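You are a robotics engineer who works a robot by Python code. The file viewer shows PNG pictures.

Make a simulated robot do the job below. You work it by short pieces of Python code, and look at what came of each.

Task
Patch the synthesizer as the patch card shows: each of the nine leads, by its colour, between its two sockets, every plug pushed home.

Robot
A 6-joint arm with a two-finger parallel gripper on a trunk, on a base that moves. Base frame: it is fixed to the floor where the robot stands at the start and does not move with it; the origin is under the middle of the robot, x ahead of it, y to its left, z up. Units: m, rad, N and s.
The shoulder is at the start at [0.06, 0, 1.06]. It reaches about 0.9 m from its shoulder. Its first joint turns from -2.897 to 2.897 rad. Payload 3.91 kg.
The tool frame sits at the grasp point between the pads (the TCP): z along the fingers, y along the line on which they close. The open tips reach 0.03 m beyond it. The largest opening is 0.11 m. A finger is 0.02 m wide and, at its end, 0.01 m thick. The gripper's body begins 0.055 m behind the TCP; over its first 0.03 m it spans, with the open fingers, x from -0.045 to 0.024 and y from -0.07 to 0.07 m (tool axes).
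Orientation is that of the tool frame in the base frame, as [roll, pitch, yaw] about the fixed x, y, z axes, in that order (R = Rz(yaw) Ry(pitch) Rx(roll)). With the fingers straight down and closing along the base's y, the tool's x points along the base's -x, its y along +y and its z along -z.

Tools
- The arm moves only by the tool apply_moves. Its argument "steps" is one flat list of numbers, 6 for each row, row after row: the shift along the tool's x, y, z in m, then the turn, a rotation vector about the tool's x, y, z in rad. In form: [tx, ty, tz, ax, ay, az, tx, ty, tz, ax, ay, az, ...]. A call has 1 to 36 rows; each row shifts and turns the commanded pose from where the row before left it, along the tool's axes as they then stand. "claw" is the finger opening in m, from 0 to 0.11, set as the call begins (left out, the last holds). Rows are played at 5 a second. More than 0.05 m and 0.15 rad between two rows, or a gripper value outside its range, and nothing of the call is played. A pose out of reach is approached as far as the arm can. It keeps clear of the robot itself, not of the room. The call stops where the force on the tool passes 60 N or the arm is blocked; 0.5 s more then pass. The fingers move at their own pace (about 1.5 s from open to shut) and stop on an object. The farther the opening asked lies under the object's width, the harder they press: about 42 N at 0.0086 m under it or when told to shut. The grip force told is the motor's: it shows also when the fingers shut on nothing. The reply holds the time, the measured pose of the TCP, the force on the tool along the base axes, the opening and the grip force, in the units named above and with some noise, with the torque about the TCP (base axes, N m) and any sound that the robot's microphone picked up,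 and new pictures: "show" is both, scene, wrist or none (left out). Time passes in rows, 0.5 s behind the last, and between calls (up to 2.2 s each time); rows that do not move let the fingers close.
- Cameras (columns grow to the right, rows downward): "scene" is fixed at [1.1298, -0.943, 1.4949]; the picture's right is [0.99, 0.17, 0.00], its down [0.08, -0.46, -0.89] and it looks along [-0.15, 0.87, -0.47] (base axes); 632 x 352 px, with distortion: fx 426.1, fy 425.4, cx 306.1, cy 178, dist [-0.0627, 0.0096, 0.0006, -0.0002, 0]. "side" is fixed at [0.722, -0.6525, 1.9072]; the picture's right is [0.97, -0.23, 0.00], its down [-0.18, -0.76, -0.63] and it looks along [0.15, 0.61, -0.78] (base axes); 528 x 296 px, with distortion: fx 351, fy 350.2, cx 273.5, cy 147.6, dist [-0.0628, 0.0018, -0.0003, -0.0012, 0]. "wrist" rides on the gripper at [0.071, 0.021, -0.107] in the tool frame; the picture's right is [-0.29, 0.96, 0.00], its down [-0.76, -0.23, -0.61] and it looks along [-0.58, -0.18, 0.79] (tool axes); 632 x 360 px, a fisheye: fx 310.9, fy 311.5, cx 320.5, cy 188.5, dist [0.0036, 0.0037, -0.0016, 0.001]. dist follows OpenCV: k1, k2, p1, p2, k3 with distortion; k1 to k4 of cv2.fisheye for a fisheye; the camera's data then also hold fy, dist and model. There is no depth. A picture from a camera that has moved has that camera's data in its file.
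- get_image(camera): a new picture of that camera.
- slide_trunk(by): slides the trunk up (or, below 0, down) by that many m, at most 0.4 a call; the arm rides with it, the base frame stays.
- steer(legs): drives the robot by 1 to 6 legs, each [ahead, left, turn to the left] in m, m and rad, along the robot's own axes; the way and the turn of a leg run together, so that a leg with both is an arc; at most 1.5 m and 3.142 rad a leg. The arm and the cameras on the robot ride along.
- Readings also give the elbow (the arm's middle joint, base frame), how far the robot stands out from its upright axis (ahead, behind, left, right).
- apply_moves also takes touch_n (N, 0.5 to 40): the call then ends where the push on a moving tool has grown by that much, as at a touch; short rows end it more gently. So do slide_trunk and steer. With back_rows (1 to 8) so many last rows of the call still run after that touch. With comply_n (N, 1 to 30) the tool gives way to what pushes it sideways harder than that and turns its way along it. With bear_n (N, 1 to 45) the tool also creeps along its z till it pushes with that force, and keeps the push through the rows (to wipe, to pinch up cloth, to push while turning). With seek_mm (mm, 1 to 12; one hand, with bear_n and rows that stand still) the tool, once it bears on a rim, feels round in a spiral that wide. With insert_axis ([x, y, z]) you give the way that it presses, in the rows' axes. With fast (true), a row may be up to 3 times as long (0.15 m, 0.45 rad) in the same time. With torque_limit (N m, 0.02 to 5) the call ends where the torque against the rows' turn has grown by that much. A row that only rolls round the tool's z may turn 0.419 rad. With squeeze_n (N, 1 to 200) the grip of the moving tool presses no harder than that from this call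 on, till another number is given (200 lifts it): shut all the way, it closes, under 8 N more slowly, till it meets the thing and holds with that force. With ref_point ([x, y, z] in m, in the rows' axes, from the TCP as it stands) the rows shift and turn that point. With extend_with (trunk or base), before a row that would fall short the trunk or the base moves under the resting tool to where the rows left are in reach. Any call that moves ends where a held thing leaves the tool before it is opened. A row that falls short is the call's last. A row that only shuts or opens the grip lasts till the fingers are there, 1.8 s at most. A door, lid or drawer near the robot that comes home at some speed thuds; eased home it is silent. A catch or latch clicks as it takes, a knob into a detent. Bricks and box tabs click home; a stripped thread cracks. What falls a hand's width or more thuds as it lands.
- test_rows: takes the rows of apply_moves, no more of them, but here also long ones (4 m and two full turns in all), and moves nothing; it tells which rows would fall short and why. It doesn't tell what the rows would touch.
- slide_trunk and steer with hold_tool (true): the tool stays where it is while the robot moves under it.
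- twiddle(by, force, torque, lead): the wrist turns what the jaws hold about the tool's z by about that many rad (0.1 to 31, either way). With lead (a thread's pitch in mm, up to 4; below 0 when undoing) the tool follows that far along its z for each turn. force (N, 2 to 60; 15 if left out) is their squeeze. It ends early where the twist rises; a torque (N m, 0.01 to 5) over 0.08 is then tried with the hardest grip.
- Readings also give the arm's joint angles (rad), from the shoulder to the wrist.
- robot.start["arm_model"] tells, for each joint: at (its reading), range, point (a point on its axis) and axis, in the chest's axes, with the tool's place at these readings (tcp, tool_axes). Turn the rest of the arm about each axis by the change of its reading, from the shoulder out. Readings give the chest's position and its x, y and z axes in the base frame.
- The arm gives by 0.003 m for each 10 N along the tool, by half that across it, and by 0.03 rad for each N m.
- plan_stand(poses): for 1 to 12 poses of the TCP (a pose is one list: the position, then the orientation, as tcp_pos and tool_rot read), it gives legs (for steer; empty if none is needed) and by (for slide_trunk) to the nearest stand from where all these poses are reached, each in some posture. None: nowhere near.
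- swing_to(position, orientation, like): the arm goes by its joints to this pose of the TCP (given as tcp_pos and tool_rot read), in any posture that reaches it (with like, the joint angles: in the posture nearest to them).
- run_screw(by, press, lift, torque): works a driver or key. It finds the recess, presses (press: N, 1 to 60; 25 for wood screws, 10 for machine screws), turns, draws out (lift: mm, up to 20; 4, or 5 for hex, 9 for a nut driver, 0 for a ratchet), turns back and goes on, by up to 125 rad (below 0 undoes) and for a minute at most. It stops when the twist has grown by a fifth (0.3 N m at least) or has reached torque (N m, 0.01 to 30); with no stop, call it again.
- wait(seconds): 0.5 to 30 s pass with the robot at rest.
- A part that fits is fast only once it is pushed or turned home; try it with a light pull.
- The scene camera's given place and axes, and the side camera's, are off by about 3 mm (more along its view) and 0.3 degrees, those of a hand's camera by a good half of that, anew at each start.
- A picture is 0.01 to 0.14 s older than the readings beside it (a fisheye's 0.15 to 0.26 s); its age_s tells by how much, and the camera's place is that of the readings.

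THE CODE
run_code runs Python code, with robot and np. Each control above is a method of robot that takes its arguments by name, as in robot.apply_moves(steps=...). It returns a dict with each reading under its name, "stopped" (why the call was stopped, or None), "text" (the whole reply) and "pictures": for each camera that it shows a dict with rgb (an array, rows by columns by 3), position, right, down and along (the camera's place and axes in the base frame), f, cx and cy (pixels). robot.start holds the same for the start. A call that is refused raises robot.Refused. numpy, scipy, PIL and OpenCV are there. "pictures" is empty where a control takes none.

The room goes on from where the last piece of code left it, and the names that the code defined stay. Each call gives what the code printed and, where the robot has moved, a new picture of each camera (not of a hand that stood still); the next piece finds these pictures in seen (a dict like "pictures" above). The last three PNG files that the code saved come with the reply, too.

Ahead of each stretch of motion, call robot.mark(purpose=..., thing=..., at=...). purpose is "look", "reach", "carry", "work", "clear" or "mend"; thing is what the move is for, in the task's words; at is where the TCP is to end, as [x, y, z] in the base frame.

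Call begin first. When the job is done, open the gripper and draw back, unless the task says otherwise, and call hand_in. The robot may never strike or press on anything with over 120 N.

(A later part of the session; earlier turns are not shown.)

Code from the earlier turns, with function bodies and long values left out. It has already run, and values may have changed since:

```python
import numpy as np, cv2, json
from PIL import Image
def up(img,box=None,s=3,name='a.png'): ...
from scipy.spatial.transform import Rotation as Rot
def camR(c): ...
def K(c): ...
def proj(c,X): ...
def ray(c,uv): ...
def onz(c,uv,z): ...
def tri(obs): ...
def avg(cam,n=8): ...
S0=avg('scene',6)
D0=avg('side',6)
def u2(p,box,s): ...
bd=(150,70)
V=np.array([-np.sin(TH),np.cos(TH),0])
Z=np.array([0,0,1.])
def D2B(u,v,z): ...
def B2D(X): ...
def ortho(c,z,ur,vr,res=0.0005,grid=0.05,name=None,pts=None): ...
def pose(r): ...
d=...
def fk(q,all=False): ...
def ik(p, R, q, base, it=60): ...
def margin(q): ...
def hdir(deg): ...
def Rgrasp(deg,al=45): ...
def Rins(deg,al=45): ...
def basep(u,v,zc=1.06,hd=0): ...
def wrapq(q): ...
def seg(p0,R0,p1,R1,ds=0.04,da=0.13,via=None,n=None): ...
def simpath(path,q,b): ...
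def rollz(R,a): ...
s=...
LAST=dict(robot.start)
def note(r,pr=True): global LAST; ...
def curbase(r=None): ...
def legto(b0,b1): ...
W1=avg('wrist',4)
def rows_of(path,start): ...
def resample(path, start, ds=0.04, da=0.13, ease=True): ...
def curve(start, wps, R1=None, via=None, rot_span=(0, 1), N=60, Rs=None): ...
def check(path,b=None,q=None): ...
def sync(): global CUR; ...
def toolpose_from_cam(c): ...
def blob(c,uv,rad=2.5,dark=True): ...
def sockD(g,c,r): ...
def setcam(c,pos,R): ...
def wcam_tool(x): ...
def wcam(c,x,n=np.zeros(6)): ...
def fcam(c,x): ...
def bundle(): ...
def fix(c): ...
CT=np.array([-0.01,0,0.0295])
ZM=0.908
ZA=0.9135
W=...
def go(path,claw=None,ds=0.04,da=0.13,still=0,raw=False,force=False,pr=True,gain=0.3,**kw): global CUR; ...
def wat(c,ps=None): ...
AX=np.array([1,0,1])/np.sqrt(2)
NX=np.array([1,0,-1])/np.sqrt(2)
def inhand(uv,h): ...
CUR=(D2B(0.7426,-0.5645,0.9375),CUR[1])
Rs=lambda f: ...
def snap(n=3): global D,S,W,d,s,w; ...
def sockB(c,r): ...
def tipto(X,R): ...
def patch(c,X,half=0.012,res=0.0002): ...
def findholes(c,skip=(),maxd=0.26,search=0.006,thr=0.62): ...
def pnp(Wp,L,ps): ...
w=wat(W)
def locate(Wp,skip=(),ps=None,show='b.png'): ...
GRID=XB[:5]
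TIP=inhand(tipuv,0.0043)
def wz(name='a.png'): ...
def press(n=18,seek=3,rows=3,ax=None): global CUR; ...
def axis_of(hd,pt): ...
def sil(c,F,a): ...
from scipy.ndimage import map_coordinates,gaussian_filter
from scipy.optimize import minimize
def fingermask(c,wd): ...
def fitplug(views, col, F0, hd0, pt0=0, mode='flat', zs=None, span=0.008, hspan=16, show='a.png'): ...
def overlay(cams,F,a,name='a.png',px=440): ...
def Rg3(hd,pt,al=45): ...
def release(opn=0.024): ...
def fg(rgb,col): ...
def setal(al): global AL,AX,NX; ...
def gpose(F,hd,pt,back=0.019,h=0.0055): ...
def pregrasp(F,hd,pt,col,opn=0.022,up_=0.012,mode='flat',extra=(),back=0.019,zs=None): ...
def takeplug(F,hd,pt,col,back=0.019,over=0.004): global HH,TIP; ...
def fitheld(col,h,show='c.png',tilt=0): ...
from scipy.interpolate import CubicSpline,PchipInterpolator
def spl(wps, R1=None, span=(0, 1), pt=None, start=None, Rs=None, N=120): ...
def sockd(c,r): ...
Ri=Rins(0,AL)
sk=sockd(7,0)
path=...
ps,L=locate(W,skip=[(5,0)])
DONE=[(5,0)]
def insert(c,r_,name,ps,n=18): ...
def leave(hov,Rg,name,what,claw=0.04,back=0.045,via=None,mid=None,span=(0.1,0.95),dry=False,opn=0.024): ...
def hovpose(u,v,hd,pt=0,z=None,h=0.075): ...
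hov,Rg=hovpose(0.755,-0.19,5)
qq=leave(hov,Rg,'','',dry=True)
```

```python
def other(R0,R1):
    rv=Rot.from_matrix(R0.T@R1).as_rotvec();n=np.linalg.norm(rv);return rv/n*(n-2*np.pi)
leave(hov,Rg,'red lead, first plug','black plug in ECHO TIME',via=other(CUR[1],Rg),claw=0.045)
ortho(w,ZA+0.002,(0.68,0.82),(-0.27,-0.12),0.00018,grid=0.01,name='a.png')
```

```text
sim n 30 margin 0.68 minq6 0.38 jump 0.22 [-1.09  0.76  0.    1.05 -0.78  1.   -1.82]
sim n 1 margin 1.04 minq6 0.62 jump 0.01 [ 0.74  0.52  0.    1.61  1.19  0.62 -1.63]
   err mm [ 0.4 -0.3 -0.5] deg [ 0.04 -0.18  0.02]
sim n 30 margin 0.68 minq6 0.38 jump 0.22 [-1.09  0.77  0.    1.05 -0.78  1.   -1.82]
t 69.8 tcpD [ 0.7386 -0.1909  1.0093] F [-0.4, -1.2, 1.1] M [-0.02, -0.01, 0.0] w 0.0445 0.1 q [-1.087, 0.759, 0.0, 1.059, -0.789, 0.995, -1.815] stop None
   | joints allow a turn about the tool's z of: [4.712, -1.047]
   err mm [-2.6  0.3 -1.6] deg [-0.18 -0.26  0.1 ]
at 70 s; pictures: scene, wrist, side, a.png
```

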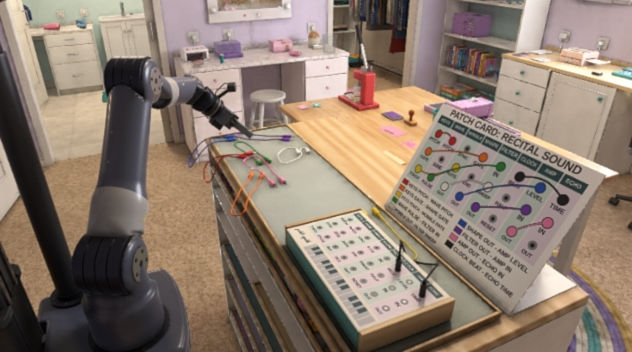

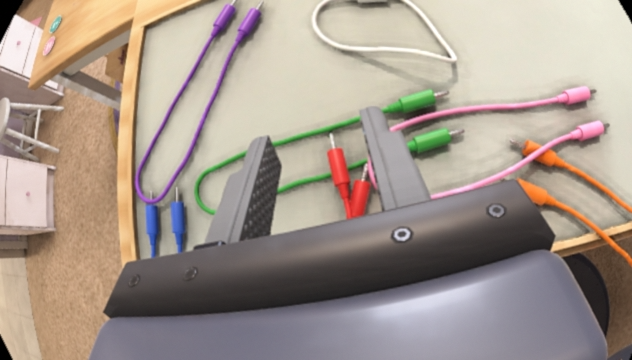

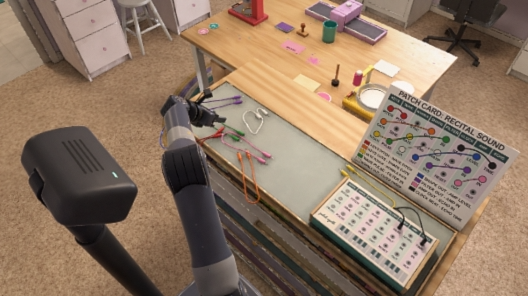

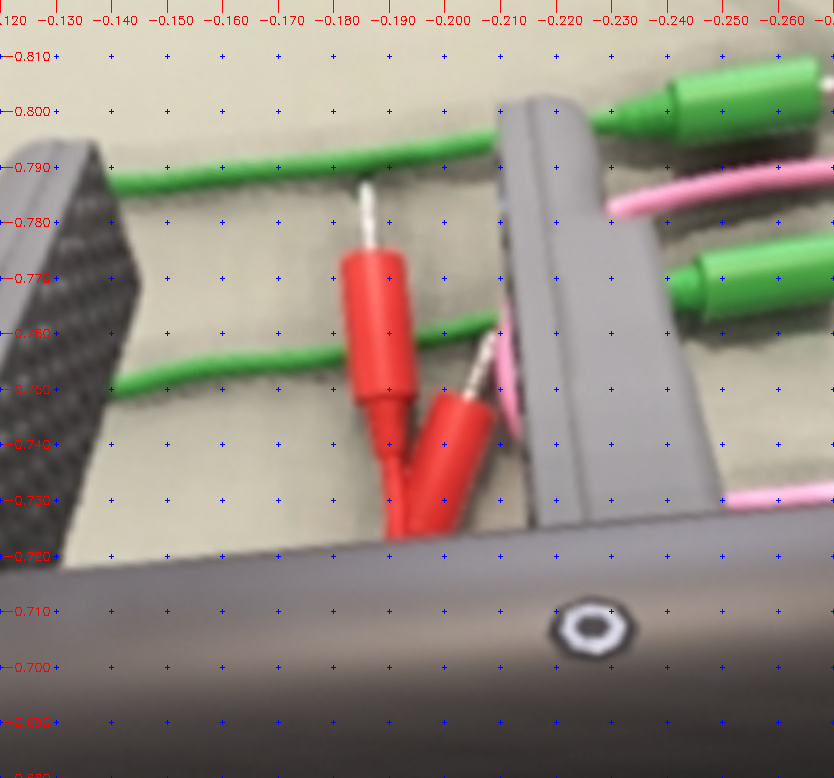

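```python
def pitchscan(c,col,F,hd,pts=np.arange(-20,31,2.5),wd=None):
    f=gaussian_filter(fg(c['rgb'],col),0.6);out=[]
    for pt in pts:
        a=axis_of(hd,pt);uv,n=sil(c,F,a)
        def cost(x):
            i=uv+x-n*0.8;o=uv+x+n*0.8
            return -np.tanh((map_coordinates(f,[i[:,1],i[:,0]],order=1)-map_coordinates(f,[o[:,1],o[:,0]],order=1))/0.6).sum()
        o=min((minimize(cost,x0,method='Nelder-Mead',options=dict(initial_simplex=np.array(x0)+np.array([[0,0],[.7,0],[0,.7]]))) for x0 in([0,0],[-1,0],[1,0],[0,1],[0,-1])),key=lambda o:o.fun)
        out.append((pt,-o.fun,*o.x))
    out=np.array(out);print(out[np.argsort(-out[:,1])[:4]].round(2).tolist());return out
F,hd,pt=fitplug([(w,0.045)],'red',(0.775,-0.187,0.917),5,0,'flat',zs=ZM+0.0035,span=0.002,hspan=0)
for c in(s,fix(D0),fix(W1)): pitchscan(c,'red',F,hd)
overlay([w,s,fix(D0),fix(W1)],F,axis_of(hd,0),px=360)
```

```text
plug front [ 0.7733 -0.187   0.917 ] heading 5.7 pitch 0.0 score 29.5
[[-2.5, 18.89, -1.3, 0.33], [0.0, 18.88, -1.3, 0.54], [-5.0, 18.74, -1.23, 0.1], [-7.5, 18.63, -1.67, 0.25]]
[[-5.0, 18.53, -1.0, 0.34], [-2.5, 18.51, -0.93, 0.41], [-7.5, 18.48, -1.07, 0.28], [0.0, 18.44, -0.95, 0.64]]
[[0.0, 21.29, 0.08, -1.91], [-2.5, 21.27, 0.21, -1.88], [2.5, 21.14, -0.15, -2.02], [-5.0, 21.14, 0.4, -1.83]]
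at 70 s; pictures: a.png
```

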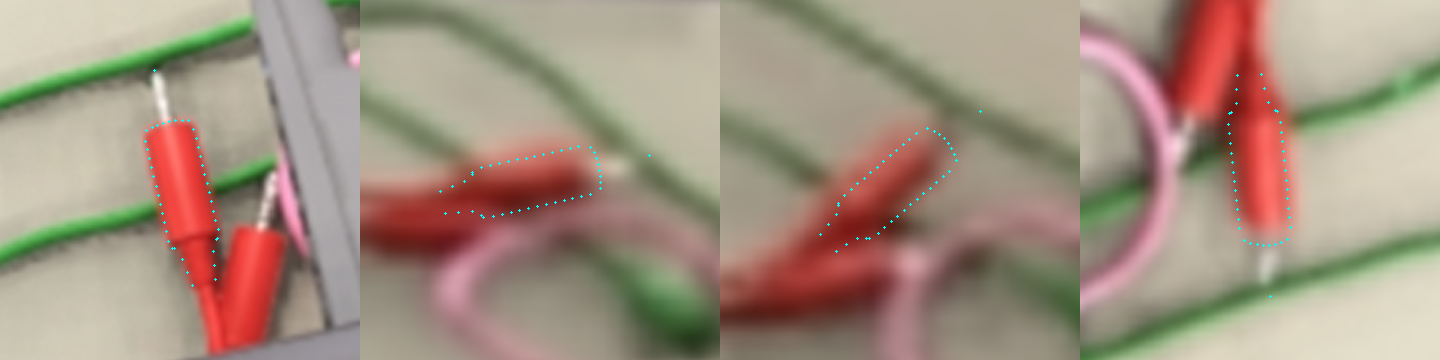

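```python
F,hd,pt=pregrasp(F+0.001*V,hd,0,'red',opn=0.019,zs=ZM+0.0035)
ortho(w,ZA+0.002,(0.72,0.80),(-0.23,-0.15),0.00014,grid=0.01,name='b.png')
```

```text
sim n 4 margin 1.02 minq6 0.9 jump 0.04 [-1.09  0.83  0.    1.12 -0.86  0.9  -1.7 ]
t 70.9 tcpD [ 0.7388 -0.1887  0.9493] F [0.7, 0.5, -0.1] M [0.01, -0.01, -0.03] w 0.0192 0.0 q [-1.086, 0.829, 0.0, 1.133, -0.869, 0.887, -1.686] stop None
   | joints allow a turn about the tool's z of: [4.712, -1.222]
   err mm [-1.9  0.6 -2.1] deg [ 0.22 -0.31 -0.05]
plug front [ 0.7723 -0.1865  0.917 ] heading 4.8 pitch 0.0 score 17.6
at 71 s; pictures: scene, wrist, side, a.png, b.png
```

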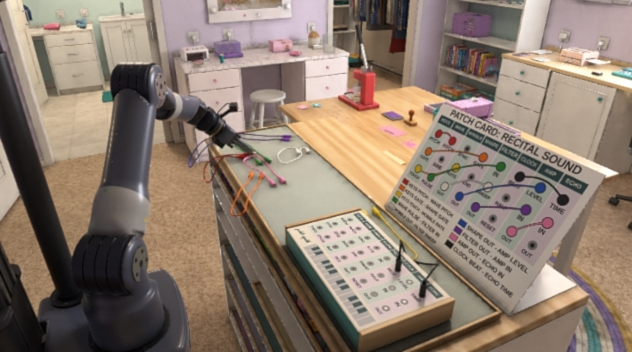

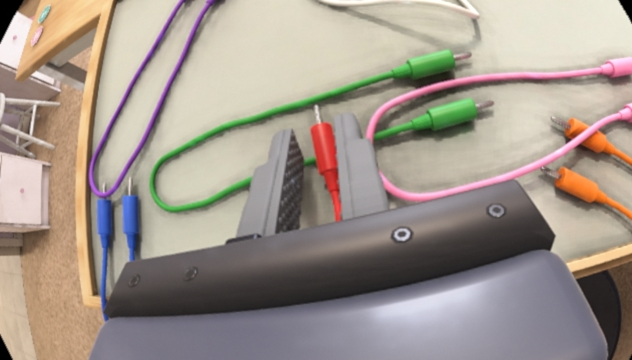

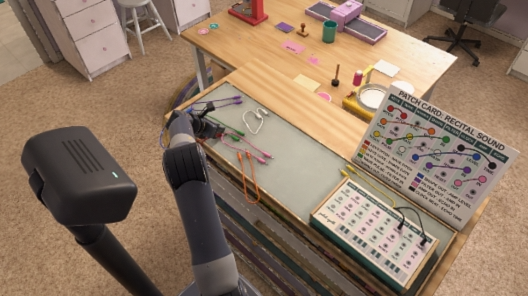

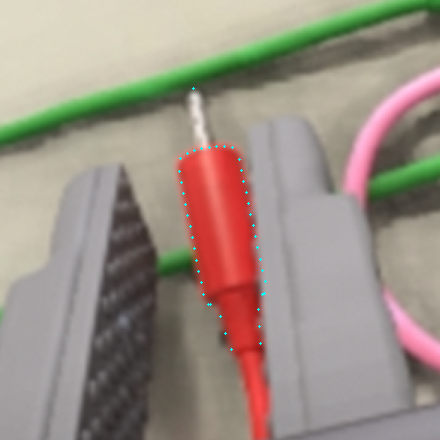

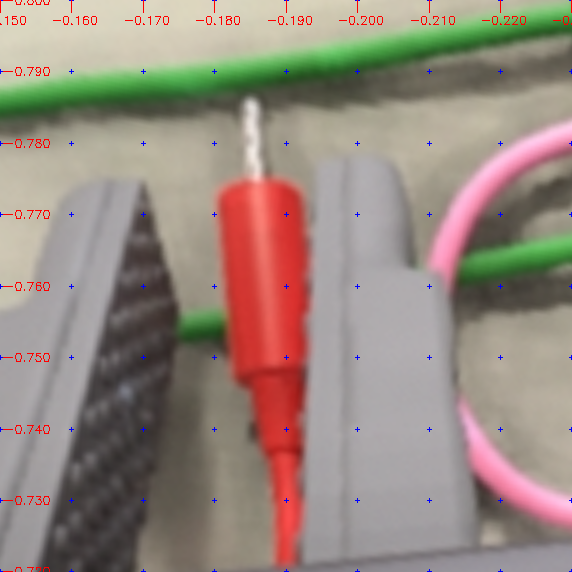

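```python
def takeplug(F,hd,pt,col,back=0.019,over=0.004):
    global TIP,HH
    p,R=gpose(F,hd,pt,back)
    path=[(p+0.006*Z,R),(p+0.0035*Z,R)]+[(p+z*Z,R) for z in np.arange(0.0025,-over-1e-6,-0.001)]
    r=go(path,raw=True,touch_n=2.5);dz=(CUR[0]-p)[2];print('touch at mm',dz*1000)
    HH=0.0057 if r['stopped'] else 0.0055+over
    if dz>0.003: print('EARLY touch, not closing');snap(2);return False
    r=go([CUR],raw=True,claw=0.0,still=1,gain=0.0);snap(2);TIP=fitheld(col,HH);return True
takeplug(F+0.001*V,hd,0,'red',back=0.0195,over=0.003)
```

```text
sim n 8 margin 1.08 minq6 0.89 jump 0.02 [-1.1   0.86  0.    1.12 -0.88  0.89 -1.65]
t 73.0 tcpD [ 0.7389 -0.1875  0.9408] F [0.2, -0.6, 0.4] M [0.0, -0.01, -0.01] w 0.0192 0.1 q [-1.089, 0.845, 0.0, 1.133, -0.88, 0.885, -1.663] stop stopped in row 6: the force on the tool changed by as much as was asked; the commanded pose now lies on the row's line, as far along as the tool got
   | joints allow a turn about the tool's z of: [4.538, -1.222]
   | stopped in row 6: the force on the tool changed by as much as was asked; the commanded pose now lies on the row's line, as far along as the tool got
   err mm [-0.3  0.8  3.9] deg [ 0.05 -0.37  0.28]
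touch at mm 1.2858276996400297
sim n 1 margin 1.09 minq6 0.9 jump 0.01 [-1.1   0.85  0.    1.12 -0.87  0.9  -1.66]
t 74.3 tcpD [ 0.7389 -0.1875  0.9411] F [0.3, -0.4, 0.5] M [0.01, 0.03, -0.03] w 0.0101 42.3 q [-1.089, 0.845, 0.0, 1.131, -0.878, 0.887, -1.665] stop None
   | mean force: [0.04, -0.04, 0.49]
   | joints allow a turn about the tool's z of: [4.538, -1.222]
   err mm [-0.4  0.7  0.4] deg [-0.02 -0.31  0.12]
held: front 18.1 mm, y -0.02 mm, yaw 1.3 deg, score 7.0
at 74 s; pictures: scene, wrist, side, c.png
```

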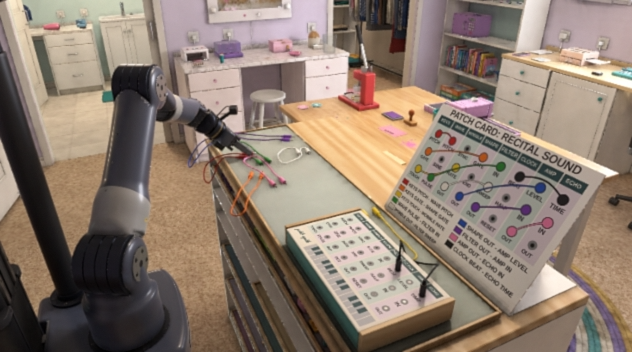

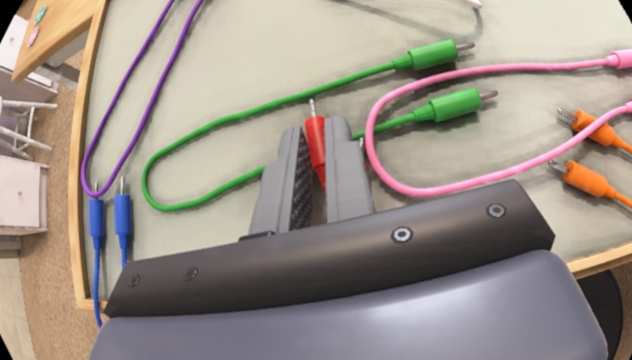

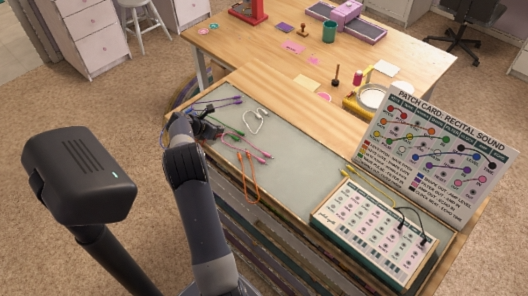

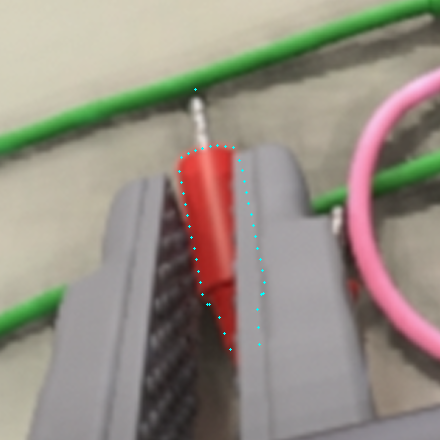

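```python
def rollto(Ri,sg=1,R0=None):
    R0=CUR[1] if R0 is None else R0;rv=Rot.from_matrix(rollz(R0,sg*np.pi).T@Ri).as_rotvec()
    return lambda f: rollz(R0,sg*np.pi*f)@Rot.from_rotvec(rv*f).as_matrix()
Ri=Rins(0,AL)
path=spl([(0.785,-0.187,1.02),(0.78,-0.21,1.17),(0.80,-0.34,1.26)],Rs=rollto(Ri),span=(0.1,1))
robot.mark(purpose='carry',thing='red lead, first plug to WAVE PITCH',at=list(map(float,sockB(1,0)-Ri@TIP)))
r=go(path,da=0.14,still=1);snap()
def heldview(name='a.png',tilt=0):
    a=AX*np.cos(tilt)+NX*np.sin(tilt);overlay([w,s,d],CUR[0]+CUR[1]@(TIP-0.0138*a),CUR[1]@a,name)
heldview()
```

```text
sim n 26 margin 0.44 minq6 0.92 jump 0.11 [-0.88  0.49  0.    0.58 -0.57  1.51  0.74]
t 80.2 tcpD [ 0.7781 -0.3394  1.3038] F [0.5, 0.0, -0.4] M [-0.01, 0.02, 0.03] w 0.0107 41.8 q [-0.867, 0.496, 0.0, 0.579, -0.569, 1.506, 0.733] stop None
   | joints allow a turn about the tool's z of: [2.269, -3.665]
   err mm [ 0.3  1.2 -1.8] deg [-0.3  -0.03 -0.16]
at 82 s; pictures: scene, wrist, side, a.png
```

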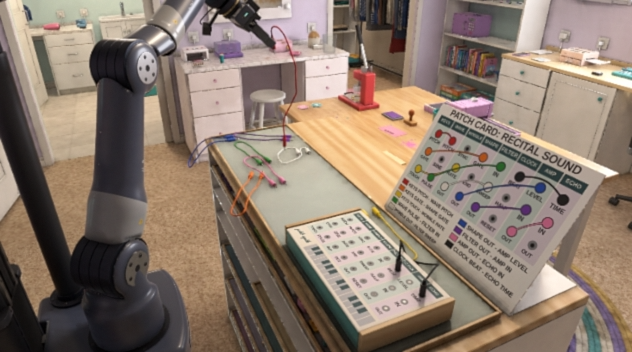

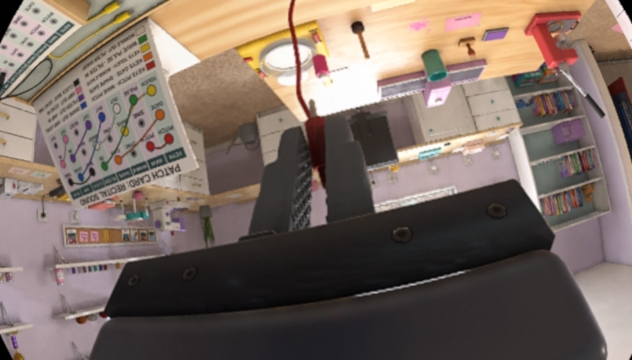

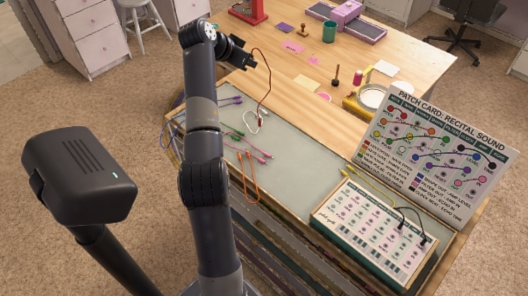

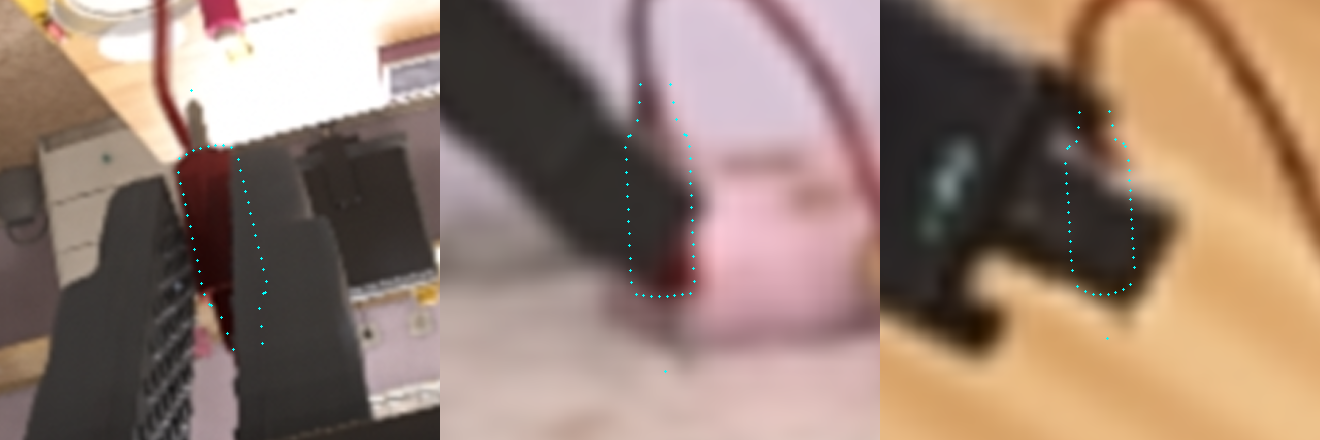

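```python
HIST=[]
def snap(n=3):
    global W,S,D,w,s,d
    W=avg('wrist',n);S=avg('scene',n);D=avg('side',n);w=wat(W);s=fix(S);d=fix(D);HIST.append((LAST['time_s'],w,s,d,CUR,W))
def heldpose(sv,h,tilt,y=-0.0002):
    t=np.radians(tilt);a=AX*np.cos(t)+NX*np.sin(t);return CT+h*0.001*NX+np.array([0,y,0])+a*sv*0.001,a
def heldshow(sv,h,tilt,off=(0,0),name='a.png',px=700,ps=None,y=-0.0002):
    F_,a=heldpose(sv,h,tilt,y);ps=ps or CUR;ims=[]
    for c,o in((wat(W,ps),(0,0)),(s,off)):
        Fw=ps[0]+ps[1]@F_;aw=ps[1]@a;ctr=proj(c,Fw-0.012*aw)[0];hh=c['f']/np.linalg.norm(c['position']-Fw)*0.036;sc=px/2/hh
        M=np.float32([[sc,0,px/2-sc*ctr[0]],[0,sc,px/2-sc*ctr[1]]]);im=cv2.warpAffine(c['rgb'],M,(px,px),flags=cv2.INTER_CUBIC)
        im=(255*(im/255.)**0.6).astype(np.uint8)
        sd=np.cross(aw,c['position']-Fw);sd/=np.linalg.norm(sd)
        pin=[Fw+k*aw+e*0.00175*sd for k in(0.004,0.008,0.012) for e in(1,-1)]+[Fw+0.0138*aw,Fw-0.036*aw]
        for q in np.vstack([sil(c,Fw,aw)[0],proj(c,pin)]): cv2.circle(im,tuple(int(round(x)) for x in M@np.r_[q+o,1]),1,(0,255,255),-1)
        if c is s:
            for yy in(-0.005,-0.014):
                q=proj(c,[ps[0]+ps[1]@np.array([x,yy,z]) for x,z in((-0.01,0),(-0.01,0.0295),(0.01,0.0295),(0.01,0))])+o
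                cv2.polylines(im,[np.int32(np.round(q*sc+M[:,2]))],False,(0,255,0),1)
        ims.append(im)
    Image.fromarray(np.hstack(ims)).save(name)
snap(6)
heldshow(19,5,-9)
X,e=tri([(s,(285.5,141)),(d,(260.5,117))]);print('free plug',B2D(X),e)
```

```text
free plug [ 0.848  -0.3073  0.9945] [array([ 1.93, -1.36]), array([-1.28,  1.49])]
at 82 s; pictures: a.png
```

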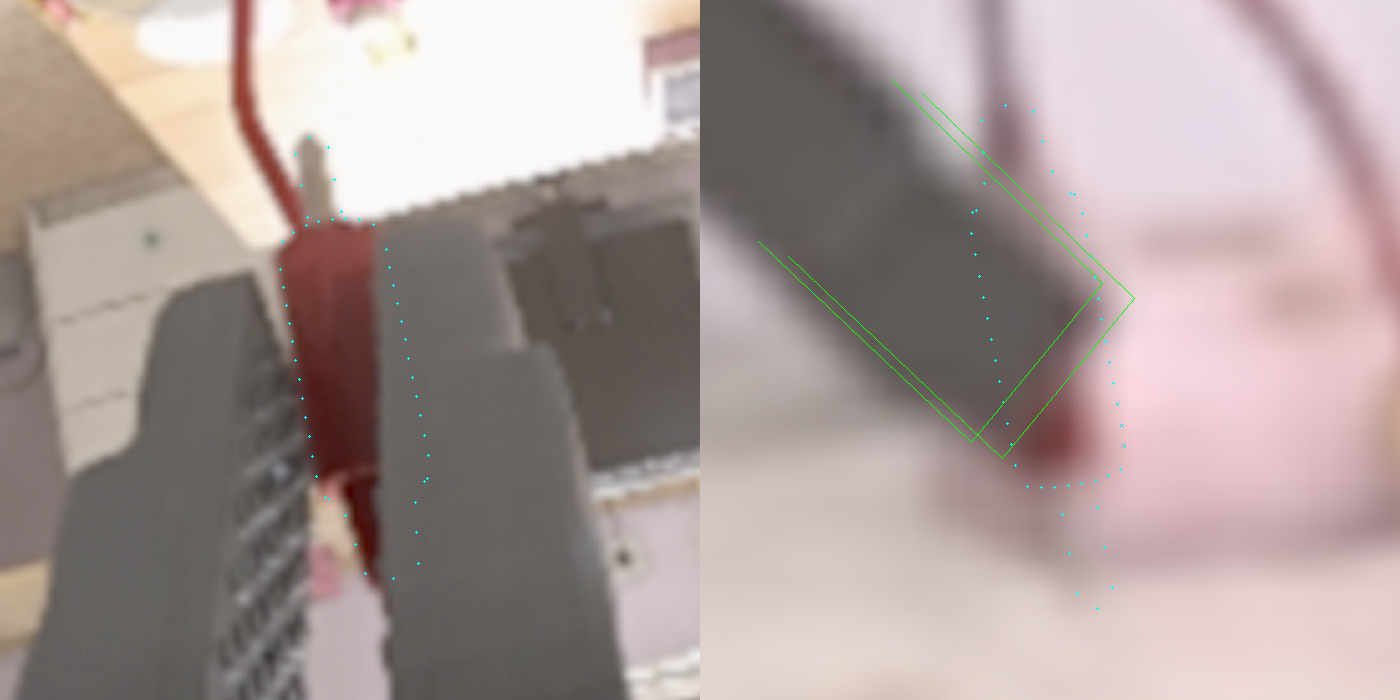

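```python
def sil(c,F,a):
    LB=0.0253;vw=c['position']-(F-0.013*a);sd=np.cross(a,vw);sd/=np.linalg.norm(sd);upv=np.cross(sd,a);Pp=[];N=[]
    for sg in(1,-1):
        for s_ in np.linspace(-LB+0.001,-0.001,12):Pp.append(F+s_*a+sg*0.0055*sd);N.append(sg*sd)
        for s_ in(-0.029,-0.032,-0.035):Pp.append(F+s_*a+sg*(0.0038+(s_+0.026)*0.14)*sd);N.append(sg*sd)
    k=-np.sign(vw@a)
    for t in np.linspace(-0.85,0.85,8):Pp.append(F+0.0055*(t*sd+k*np.sqrt(1-t*t)*upv));N.append(a)
    for t in(-0.92,-0.85,0.85,0.92):Pp.append(F-LB*a+0.0055*(t*sd-k*np.sqrt(1-t*t)*upv));N.append(-a)
    Pp=np.array(Pp);N=np.array(N);uv=proj(c,Pp);n=proj(c,Pp+N*0.0005)-uv
    return uv,n/np.linalg.norm(n,axis=1)[:,None]
def sethold(sv,h,tilt,y=-0.0002):
    global TIP,AE
    F_,a=heldpose(sv,h,tilt,y);TIP=F_+0.0138*a;AE=AL-tilt
sethold(18.7,5,-8)
Ri=Rins(0,AE);sk=sockd(1,0)
path=spl([(0.81,-0.41,1.205),(0.812,-0.45,1.14),(0.83,-0.66,1.04),sk+[0,0.006,0.025],sk+[0,0,0.009]],Ri,(0,0.5))
r=go(path,ds=0.025,still=1);snap(4)
ps,L=locate(W,skip=DONE);print('tip-socket mm',B2D(ps[0]+ps[1]@TIP-sockB(1,0))*1000)
heldshow(18.7,5,-8,ps=ps)
```

```text
sim n 22 margin 0.52 minq6 0.51 jump 0.12 [ 0.15  0.26  0.    1.73  0.19  0.51 -0.29]
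t 87.1 tcpD [ 0.8187 -0.7464  1.0102] F [-0.2, 0.4, -0.1] M [0.0, 0.02, 0.01] w 0.0106 42.1 q [0.161, 0.274, 0.0, 1.723, 0.211, 0.511, -0.318] stop None
   | joints allow a turn about the tool's z of: [3.316, -2.618]
   err mm [-0.  -1.1 -1.7] deg [ 0.23 -0.14  0.14]
pnp n 14 shift mm [ 0.1   0.68 -0.35] rot deg [ 0.   -0.17  0.07] res [0.1 0.  0.1 0.1 0.2 0.3 0.1 0.2 0.1 0.  0.1 0.  0.2 0.2]
pnp n 16 shift mm [ 0.09  0.7  -0.33] rot deg [ 0.   -0.16  0.07] res [0.  0.  0.  0.9 0.  0.7 0.  0.2 0.  0.  0.  0.  0.  0.  0.  0. ]
tip-socket mm [0.2941 0.4381 8.2552]
at 95 s; pictures: scene, wrist, side, b.png, a.png
```

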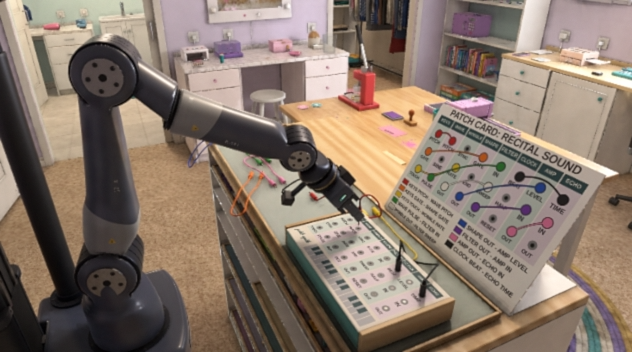

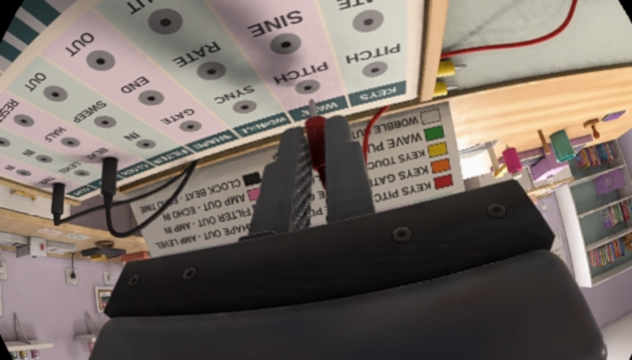

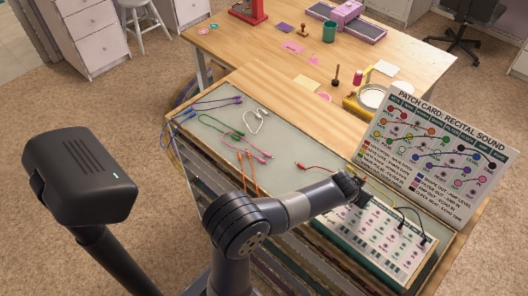

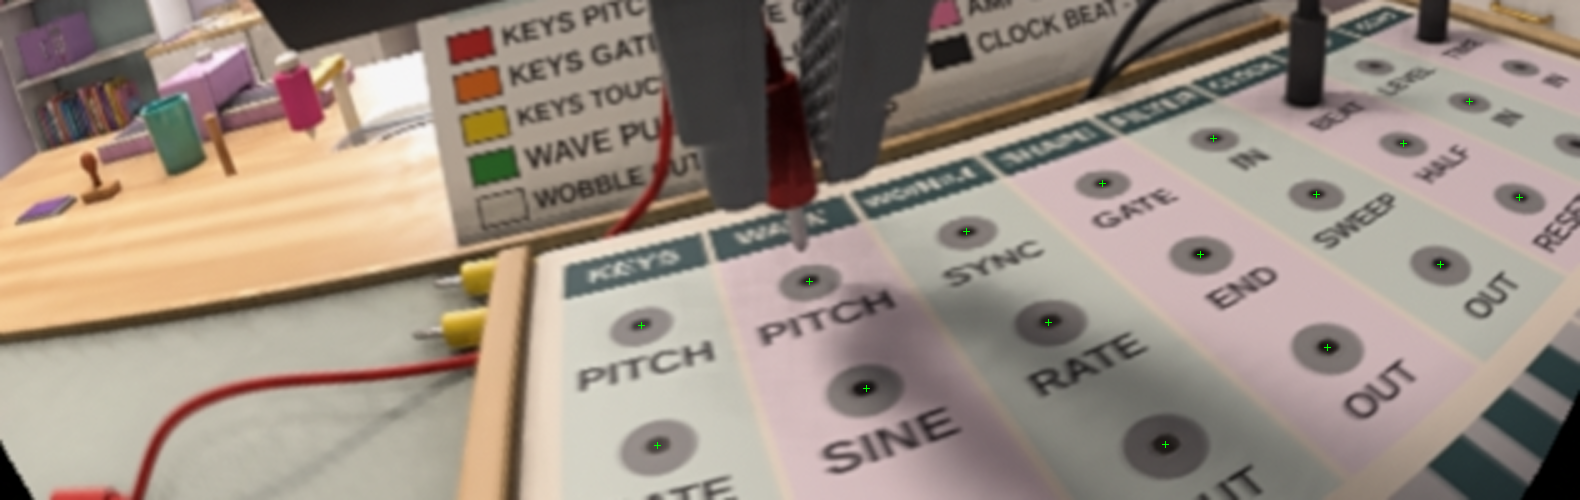

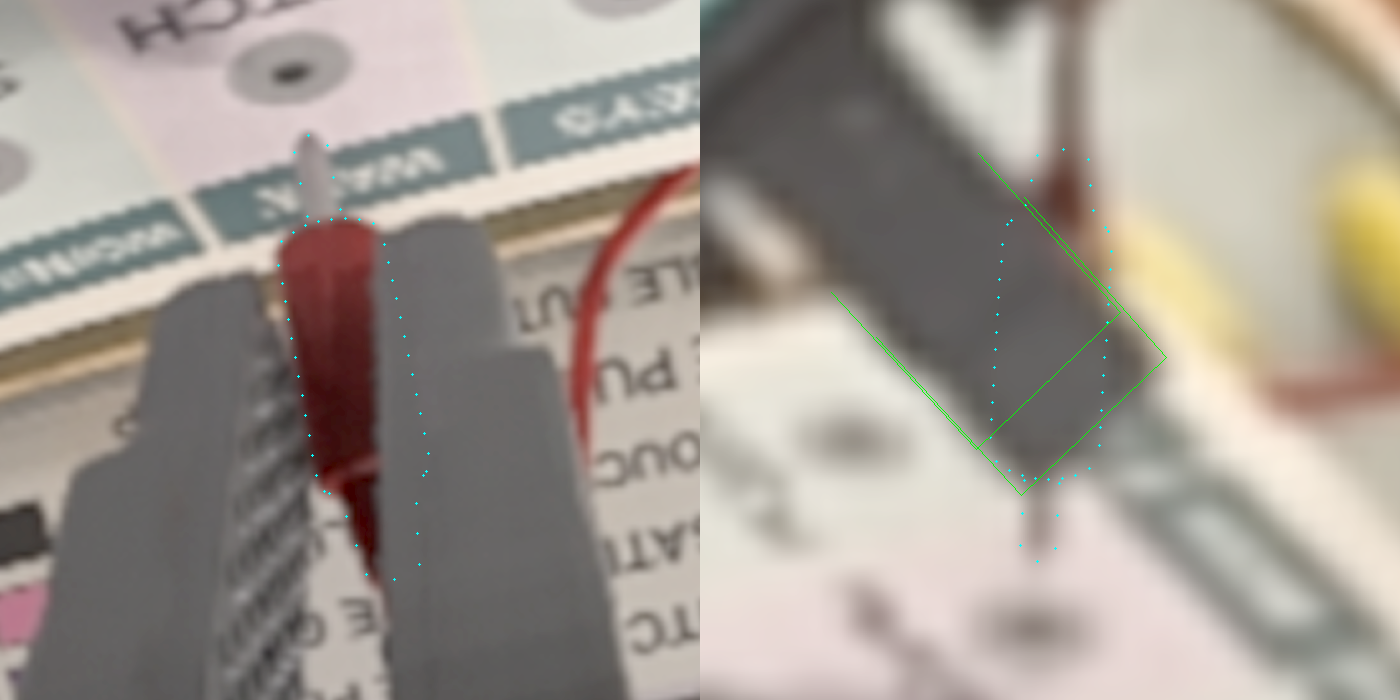

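```python
def snap(n=1,cams=('wrist','scene','side')):
    global W,S,D,w,s,d
    if 'wrist' in cams: W=avg('wrist',1);w=wat(W)
    if 'scene' in cams: S=avg('scene',1);s=fix(S)
    if 'side' in cams: D=avg('side',1);d=fix(D)
    HIST.append((LAST['time_s'],w,s,d,CUR,W))
r=insert(1,0,'red plug into WAVE PITCH',ps)
ortho(d,ZA,(0.70,0.97),(-0.75,-0.35),0.0004,grid=0.02,name='a.png')
```

```text
sim n 2 margin 0.91 minq6 0.49 jump 0.02 [ 0.15  0.27  0.    1.75  0.2   0.49 -0.31]
   err mm [-0.1  1.5 -0. ] deg [-0.06  0.24  0.16]
t 109.7 tcpD [ 0.8187 -0.746   0.988 ] F [-2.4, -1.4, 1.4] M [-0.1, 0.05, -0.06] w 0.0106 41.8 q [0.159, 0.3, 0.0, 1.791, 0.279, 0.382, -0.37] stop stopped in row 3: it sank and bears again, or is held from two sides; the commanded pose is now the measured one
   | mean force: [0.17, -0.48, 7.31]
   | joints allow a turn about the tool's z of: [3.316, -2.618]
   | the tool went since the first touch: [-0.0007, -0.0005, -0.0072]
   | heard: snap
   | stopped in row 3: it sank and bears again, or is held from two sides; the commanded pose is now the measured one
moved mm [  0.2819  -1.3858 -15.6   ]
pnp n 13 shift mm [-1.33  0.8  -0.48] rot deg [-0.11 -0.12  0.  ] res [0.1 0.1 0.3 0.2 0.4 0.5 0.1 0.1 0.2 0.1 0.1 0.1 0.1]
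pnp n 15 shift mm [-1.41  0.78 -0.4 ] rot deg [-0.06 -0.13  0.04] res [0.1 0.1 0.6 0.2 0.2 0.3 0.3 0.  0.  0.1 0.  0.  0.  0.1 0.1]
tip-socket mm [  0.7235   0.1958 -14.2784]
at 110 s; pictures: scene, wrist, side, b.png, a.png
```

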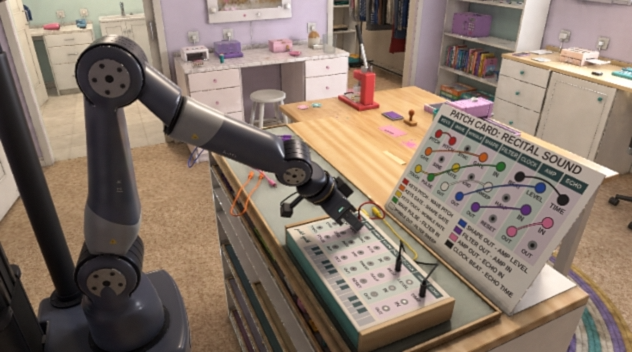

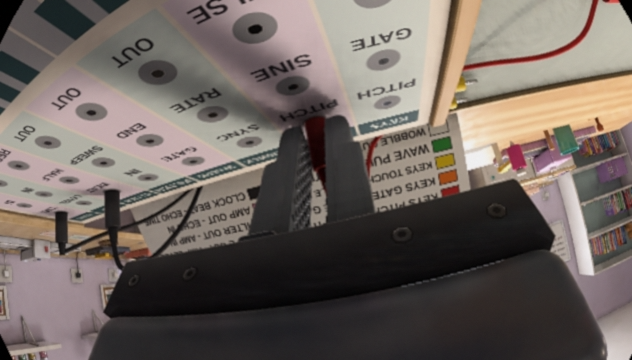

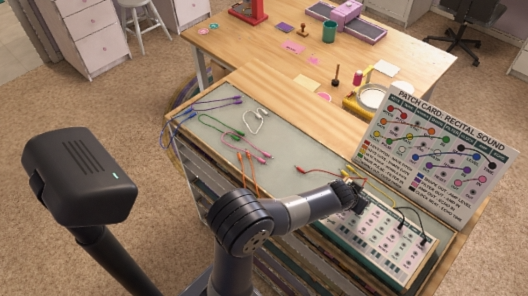

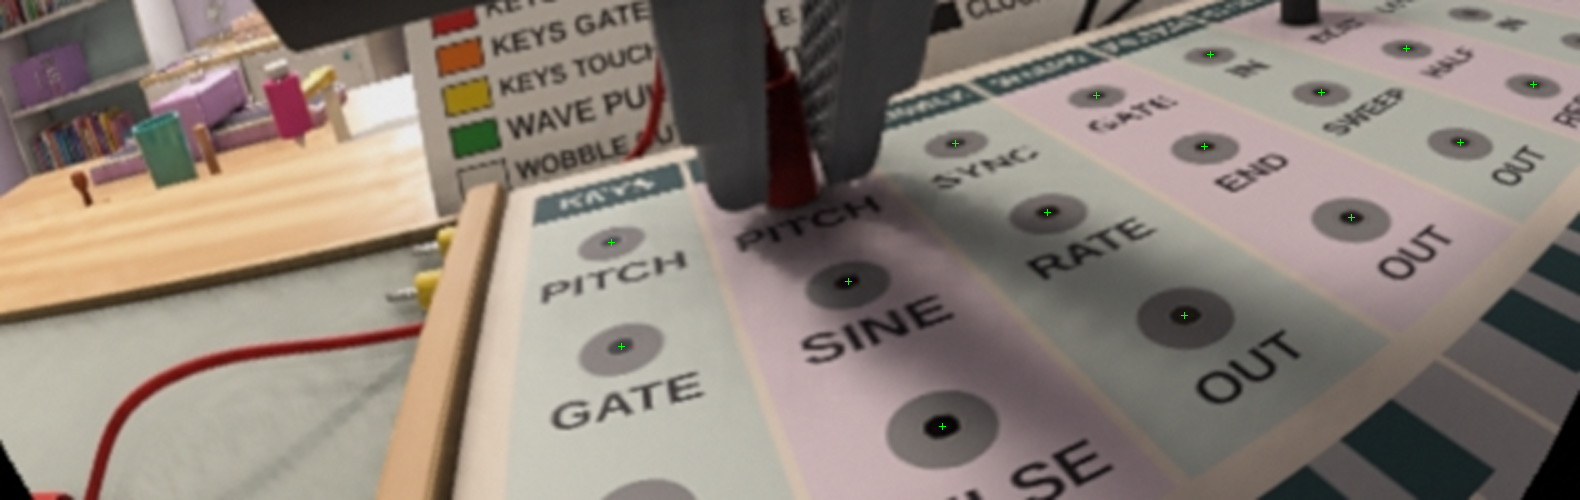

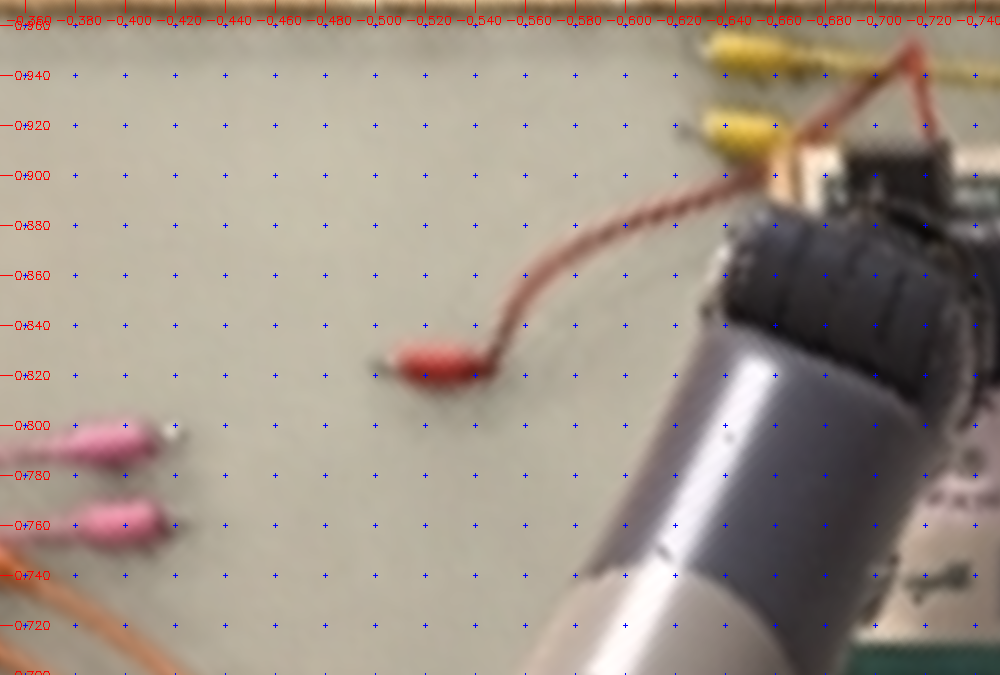

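```python
Dprev=d;setal(45)
hov,Rg=hovpose(0.823,-0.527,88)
leave(hov,Rg,'red lead, second plug','red plug in WAVE PITCH',mid=[CUR[0]-0.08*CUR[1][:,2]+0.05*Z,hov+0.09*Z])
F,hd,pt=fitplug([(w,0.04)],'red',(0.823,-0.508,ZA),88,0,'flat',span=0.006,hspan=8)
for c in(s,Dprev): pitchscan(c,'red',F,hd)
overlay([w,s,Dprev],F,axis_of(hd,0))
```

```text
sim n 20 margin 0.63 minq6 0.41 jump 0.16 [-0.01  0.58  0.    1.36  0.83  1.29  1.34]
sim n 1 margin 0.85 minq6 0.38 jump 0.02 [ 0.15  0.29  0.    1.8   0.27  0.38 -0.35]
   err mm [ 1.2  0.7 -0.8] deg [0. 0. 0.]
sim n 20 margin 0.63 minq6 0.41 jump 0.16 [-0.01  0.58  0.    1.36  0.83  1.29  1.34]
t 114.9 tcpD [ 0.8211 -0.5394  1.0091] F [0.1, -0.1, -0.2] M [0.01, -0.05, 0.0] w 0.0403 0.0 q [-0.01, 0.583, 0.0, 1.353, 0.826, 1.286, 1.333] stop None
   | joints allow a turn about the tool's z of: [1.571, -4.189]
   err mm [-1.4  1.4 -1.8] deg [-0.14 -0.26 -0.12]
plug front [ 0.8234 -0.512   0.9135] heading 89.9 pitch 0.0 score 25.5
[[5.0, 22.48, 0.26, 0.55], [7.5, 22.46, 0.23, 0.8], [2.5, 22.3, 0.26, 0.25], [10.0, 22.26, 0.31, 1.12]]
[[10.0, 20.94, 0.01, 0.67], [7.5, 20.93, -0.03, 0.53], [12.5, 20.88, 0.07, 0.89], [5.0, 20.87, -0.07, 0.39]]
at 115 s; pictures: scene, wrist, side, a.png
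```

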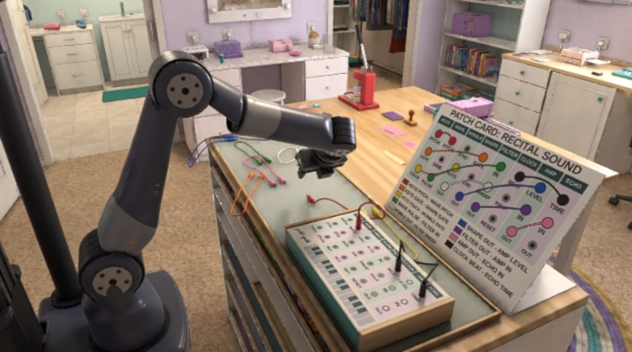

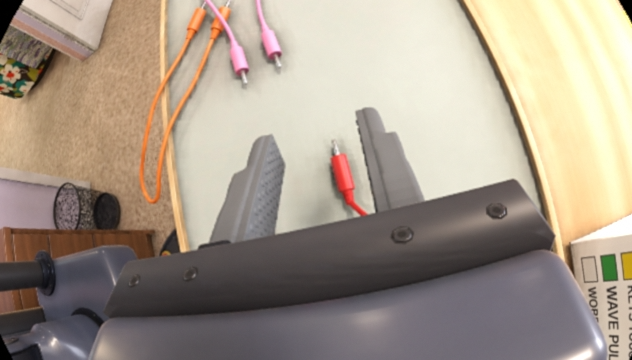

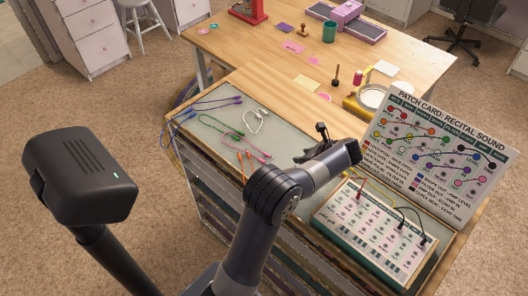

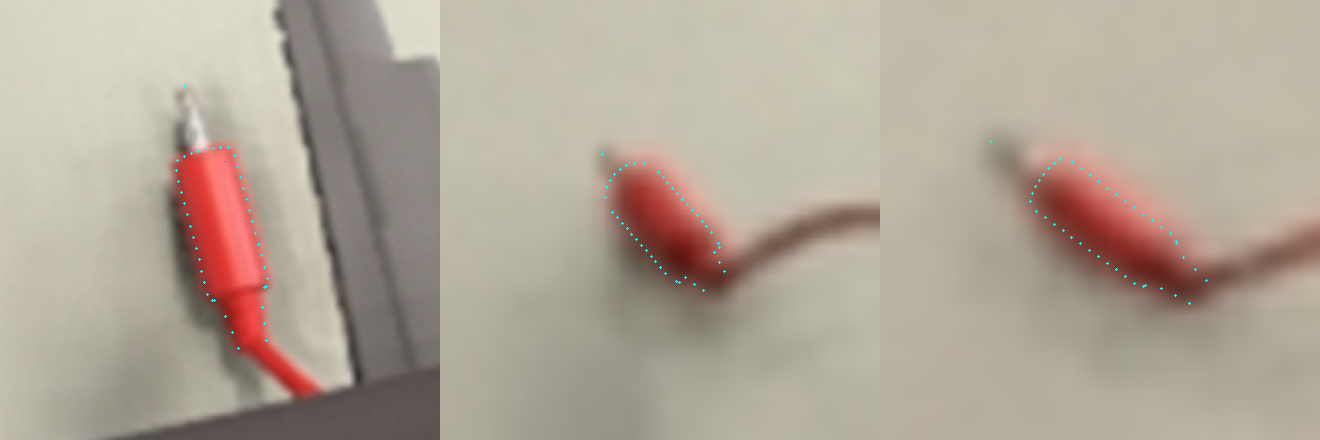

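```python
F,hd,pt=pregrasp(F,hd,1,'red');print(takeplug(F,hd,1,'red'))
```

```text
sim n 4 margin 0.73 minq6 1.21 jump 0.05 [-0.01  0.67  0.    1.4   0.84  1.21  1.21]
t 116.1 tcpD [ 0.8226 -0.5438  0.9488] F [-0.2, -0.1, -0.1] M [-0.02, 0.01, -0.01] w 0.0215 0.1 q [-0.003, 0.677, 0.0, 1.398, 0.84, 1.215, 1.203] stop None
   | joints allow a turn about the tool's z of: [1.745, -4.189]
   err mm [-0.7  0.7  0.3] deg [ 0.32  0.04 -0.09]
plug front [ 0.823  -0.5124  0.9135] heading 90.2 pitch 0.0 score 22.2
sim n 9 margin 0.8 minq6 1.19 jump 0.01 [-0.01  0.7   0.    1.42  0.85  1.19  1.18]
t 118.1 tcpD [ 0.8223 -0.5446  0.9365] F [-0.9, 0.2, 0.1] M [-0.02, 0.03, 0.0] w 0.0215 0.0 q [-0.003, 0.7, 0.0, 1.4, 0.843, 1.204, 1.176] stop stopped in row 7: the force on the tool changed by as much as was asked; the commanded pose now lies on the row's line, as far along as the tool got
   | joints allow a turn about the tool's z of: [1.745, -4.189]
   | stopped in row 7: the force on the tool changed by as much as was asked; the commanded pose now lies on the row's line, as far along as the tool got
   err mm [-0.8  0.2  3.5] deg [ 0.09 -0.02  0.27]
touch at mm -0.0035171997589955595
sim n 1 margin 0.81 minq6 1.19 jump 0.01 [-0.01  0.69  0.    1.41  0.84  1.19  1.18]
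t 118.8 tcpD [ 0.8228 -0.5445  0.9367] F [0.8, -0.1, 1.6] M [0.04, -0.01, -0.03] w 0.01 41.6 q [-0.003, 0.7, 0.0, 1.398, 0.841, 1.204, 1.178] stop None
   | mean force: [0.17, -0.09, 0.69]
   | joints allow a turn about the tool's z of: [1.745, -4.189]
   err mm [-0.1  0.2  0.2] deg [ 0.11 -0.08 -0.01]
held: front 19.3 mm, y 0.08 mm, yaw 0.5 deg, score 8.0
True
at 119 s; pictures: scene, wrist, side, a.png, c.png
```

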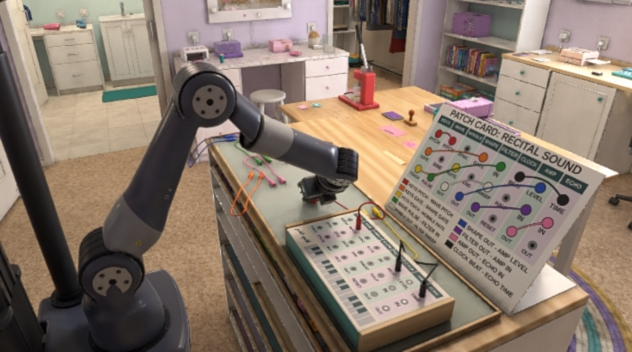

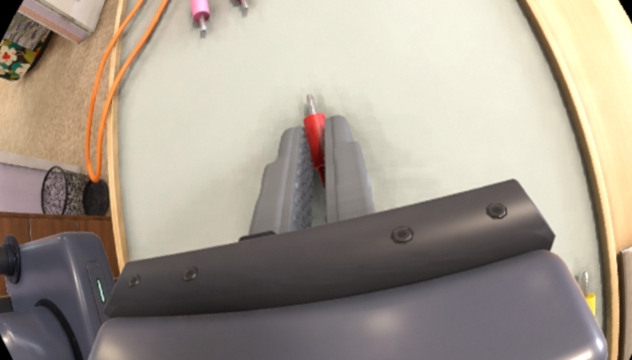

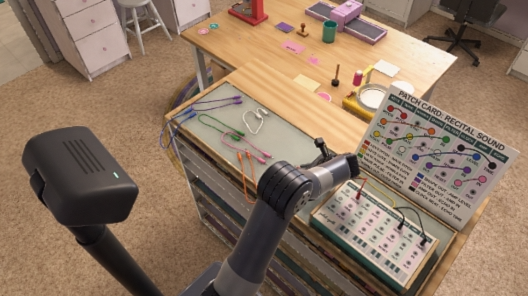

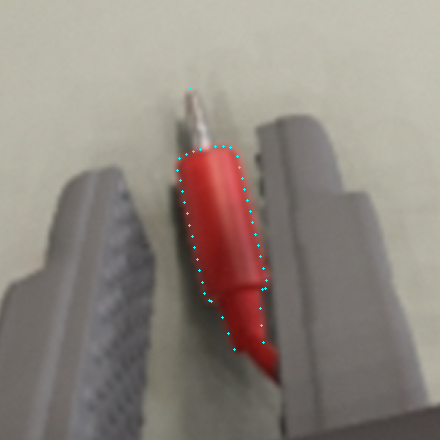

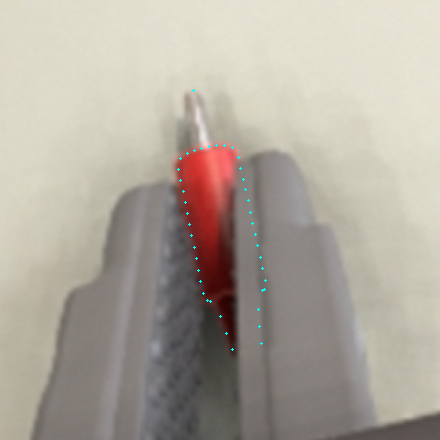

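```python
HELD=[19.3,5.5,0];sethold(*HELD)
Ri=Rins(0,AE);sk=sockd(0,0)
path=spl([(0.83,-0.51,1.0),(0.89,-0.60,1.14),(0.975,-0.76,1.16),(0.965,-0.765,1.04),(0.90,-0.72,1.0),sk+[0.002,0,0.024],sk+[0,0,0.009]],Ri,(0.04,0.5))
robot.mark(purpose='carry',thing='red lead, second plug to KEYS PITCH',at=list(map(float,path[-1][0])))
r=go(path,ds=0.027,still=1);snap()
ps,L=locate(W,skip=DONE);print('tip-socket mm',B2D(ps[0]+ps[1]@TIP-sockB(0,0))*1000)
heldshow(*HELD,ps=ps,px=520)
```

```text
sim n 32 margin 0.54 minq6 0.28 jump 0.16 [ 0.05  0.23  0.    1.85  0.13  0.28 -0.16]
t 125.6 tcpD [ 0.8158 -0.7072  1.011 ] F [0.4, -0.4, 0.2] M [0.01, 0.0, 0.05] w 0.0103 41.7 q [0.054, 0.232, 0.0, 1.838, 0.141, 0.291, -0.175] stop None
   | joints allow a turn about the tool's z of: [3.142, -2.793]
   err mm [-1.4 -0.   1.6] deg [-0.12  0.22 -0.15]
pnp n 12 shift mm [-1.13 -0.12  4.01] rot deg [ 0.1  -0.1  -0.16] res [0.1 0.2 0.1 0.1 0.1 0.1 0.2 0.1 0.1 0.2 0.1 0.1]
pnp n 14 shift mm [-1.18 -0.09  4.08] rot deg [ 0.13 -0.07 -0.15] res [0.1 0.4 0.4 0.  0.  0.  0.  0.  0.  0.  0.1 0.  0.  0.1]
tip-socket mm [-1.6146 -0.057  13.548 ]
at 126 s; pictures: scene, wrist, side, b.png, a.png
```

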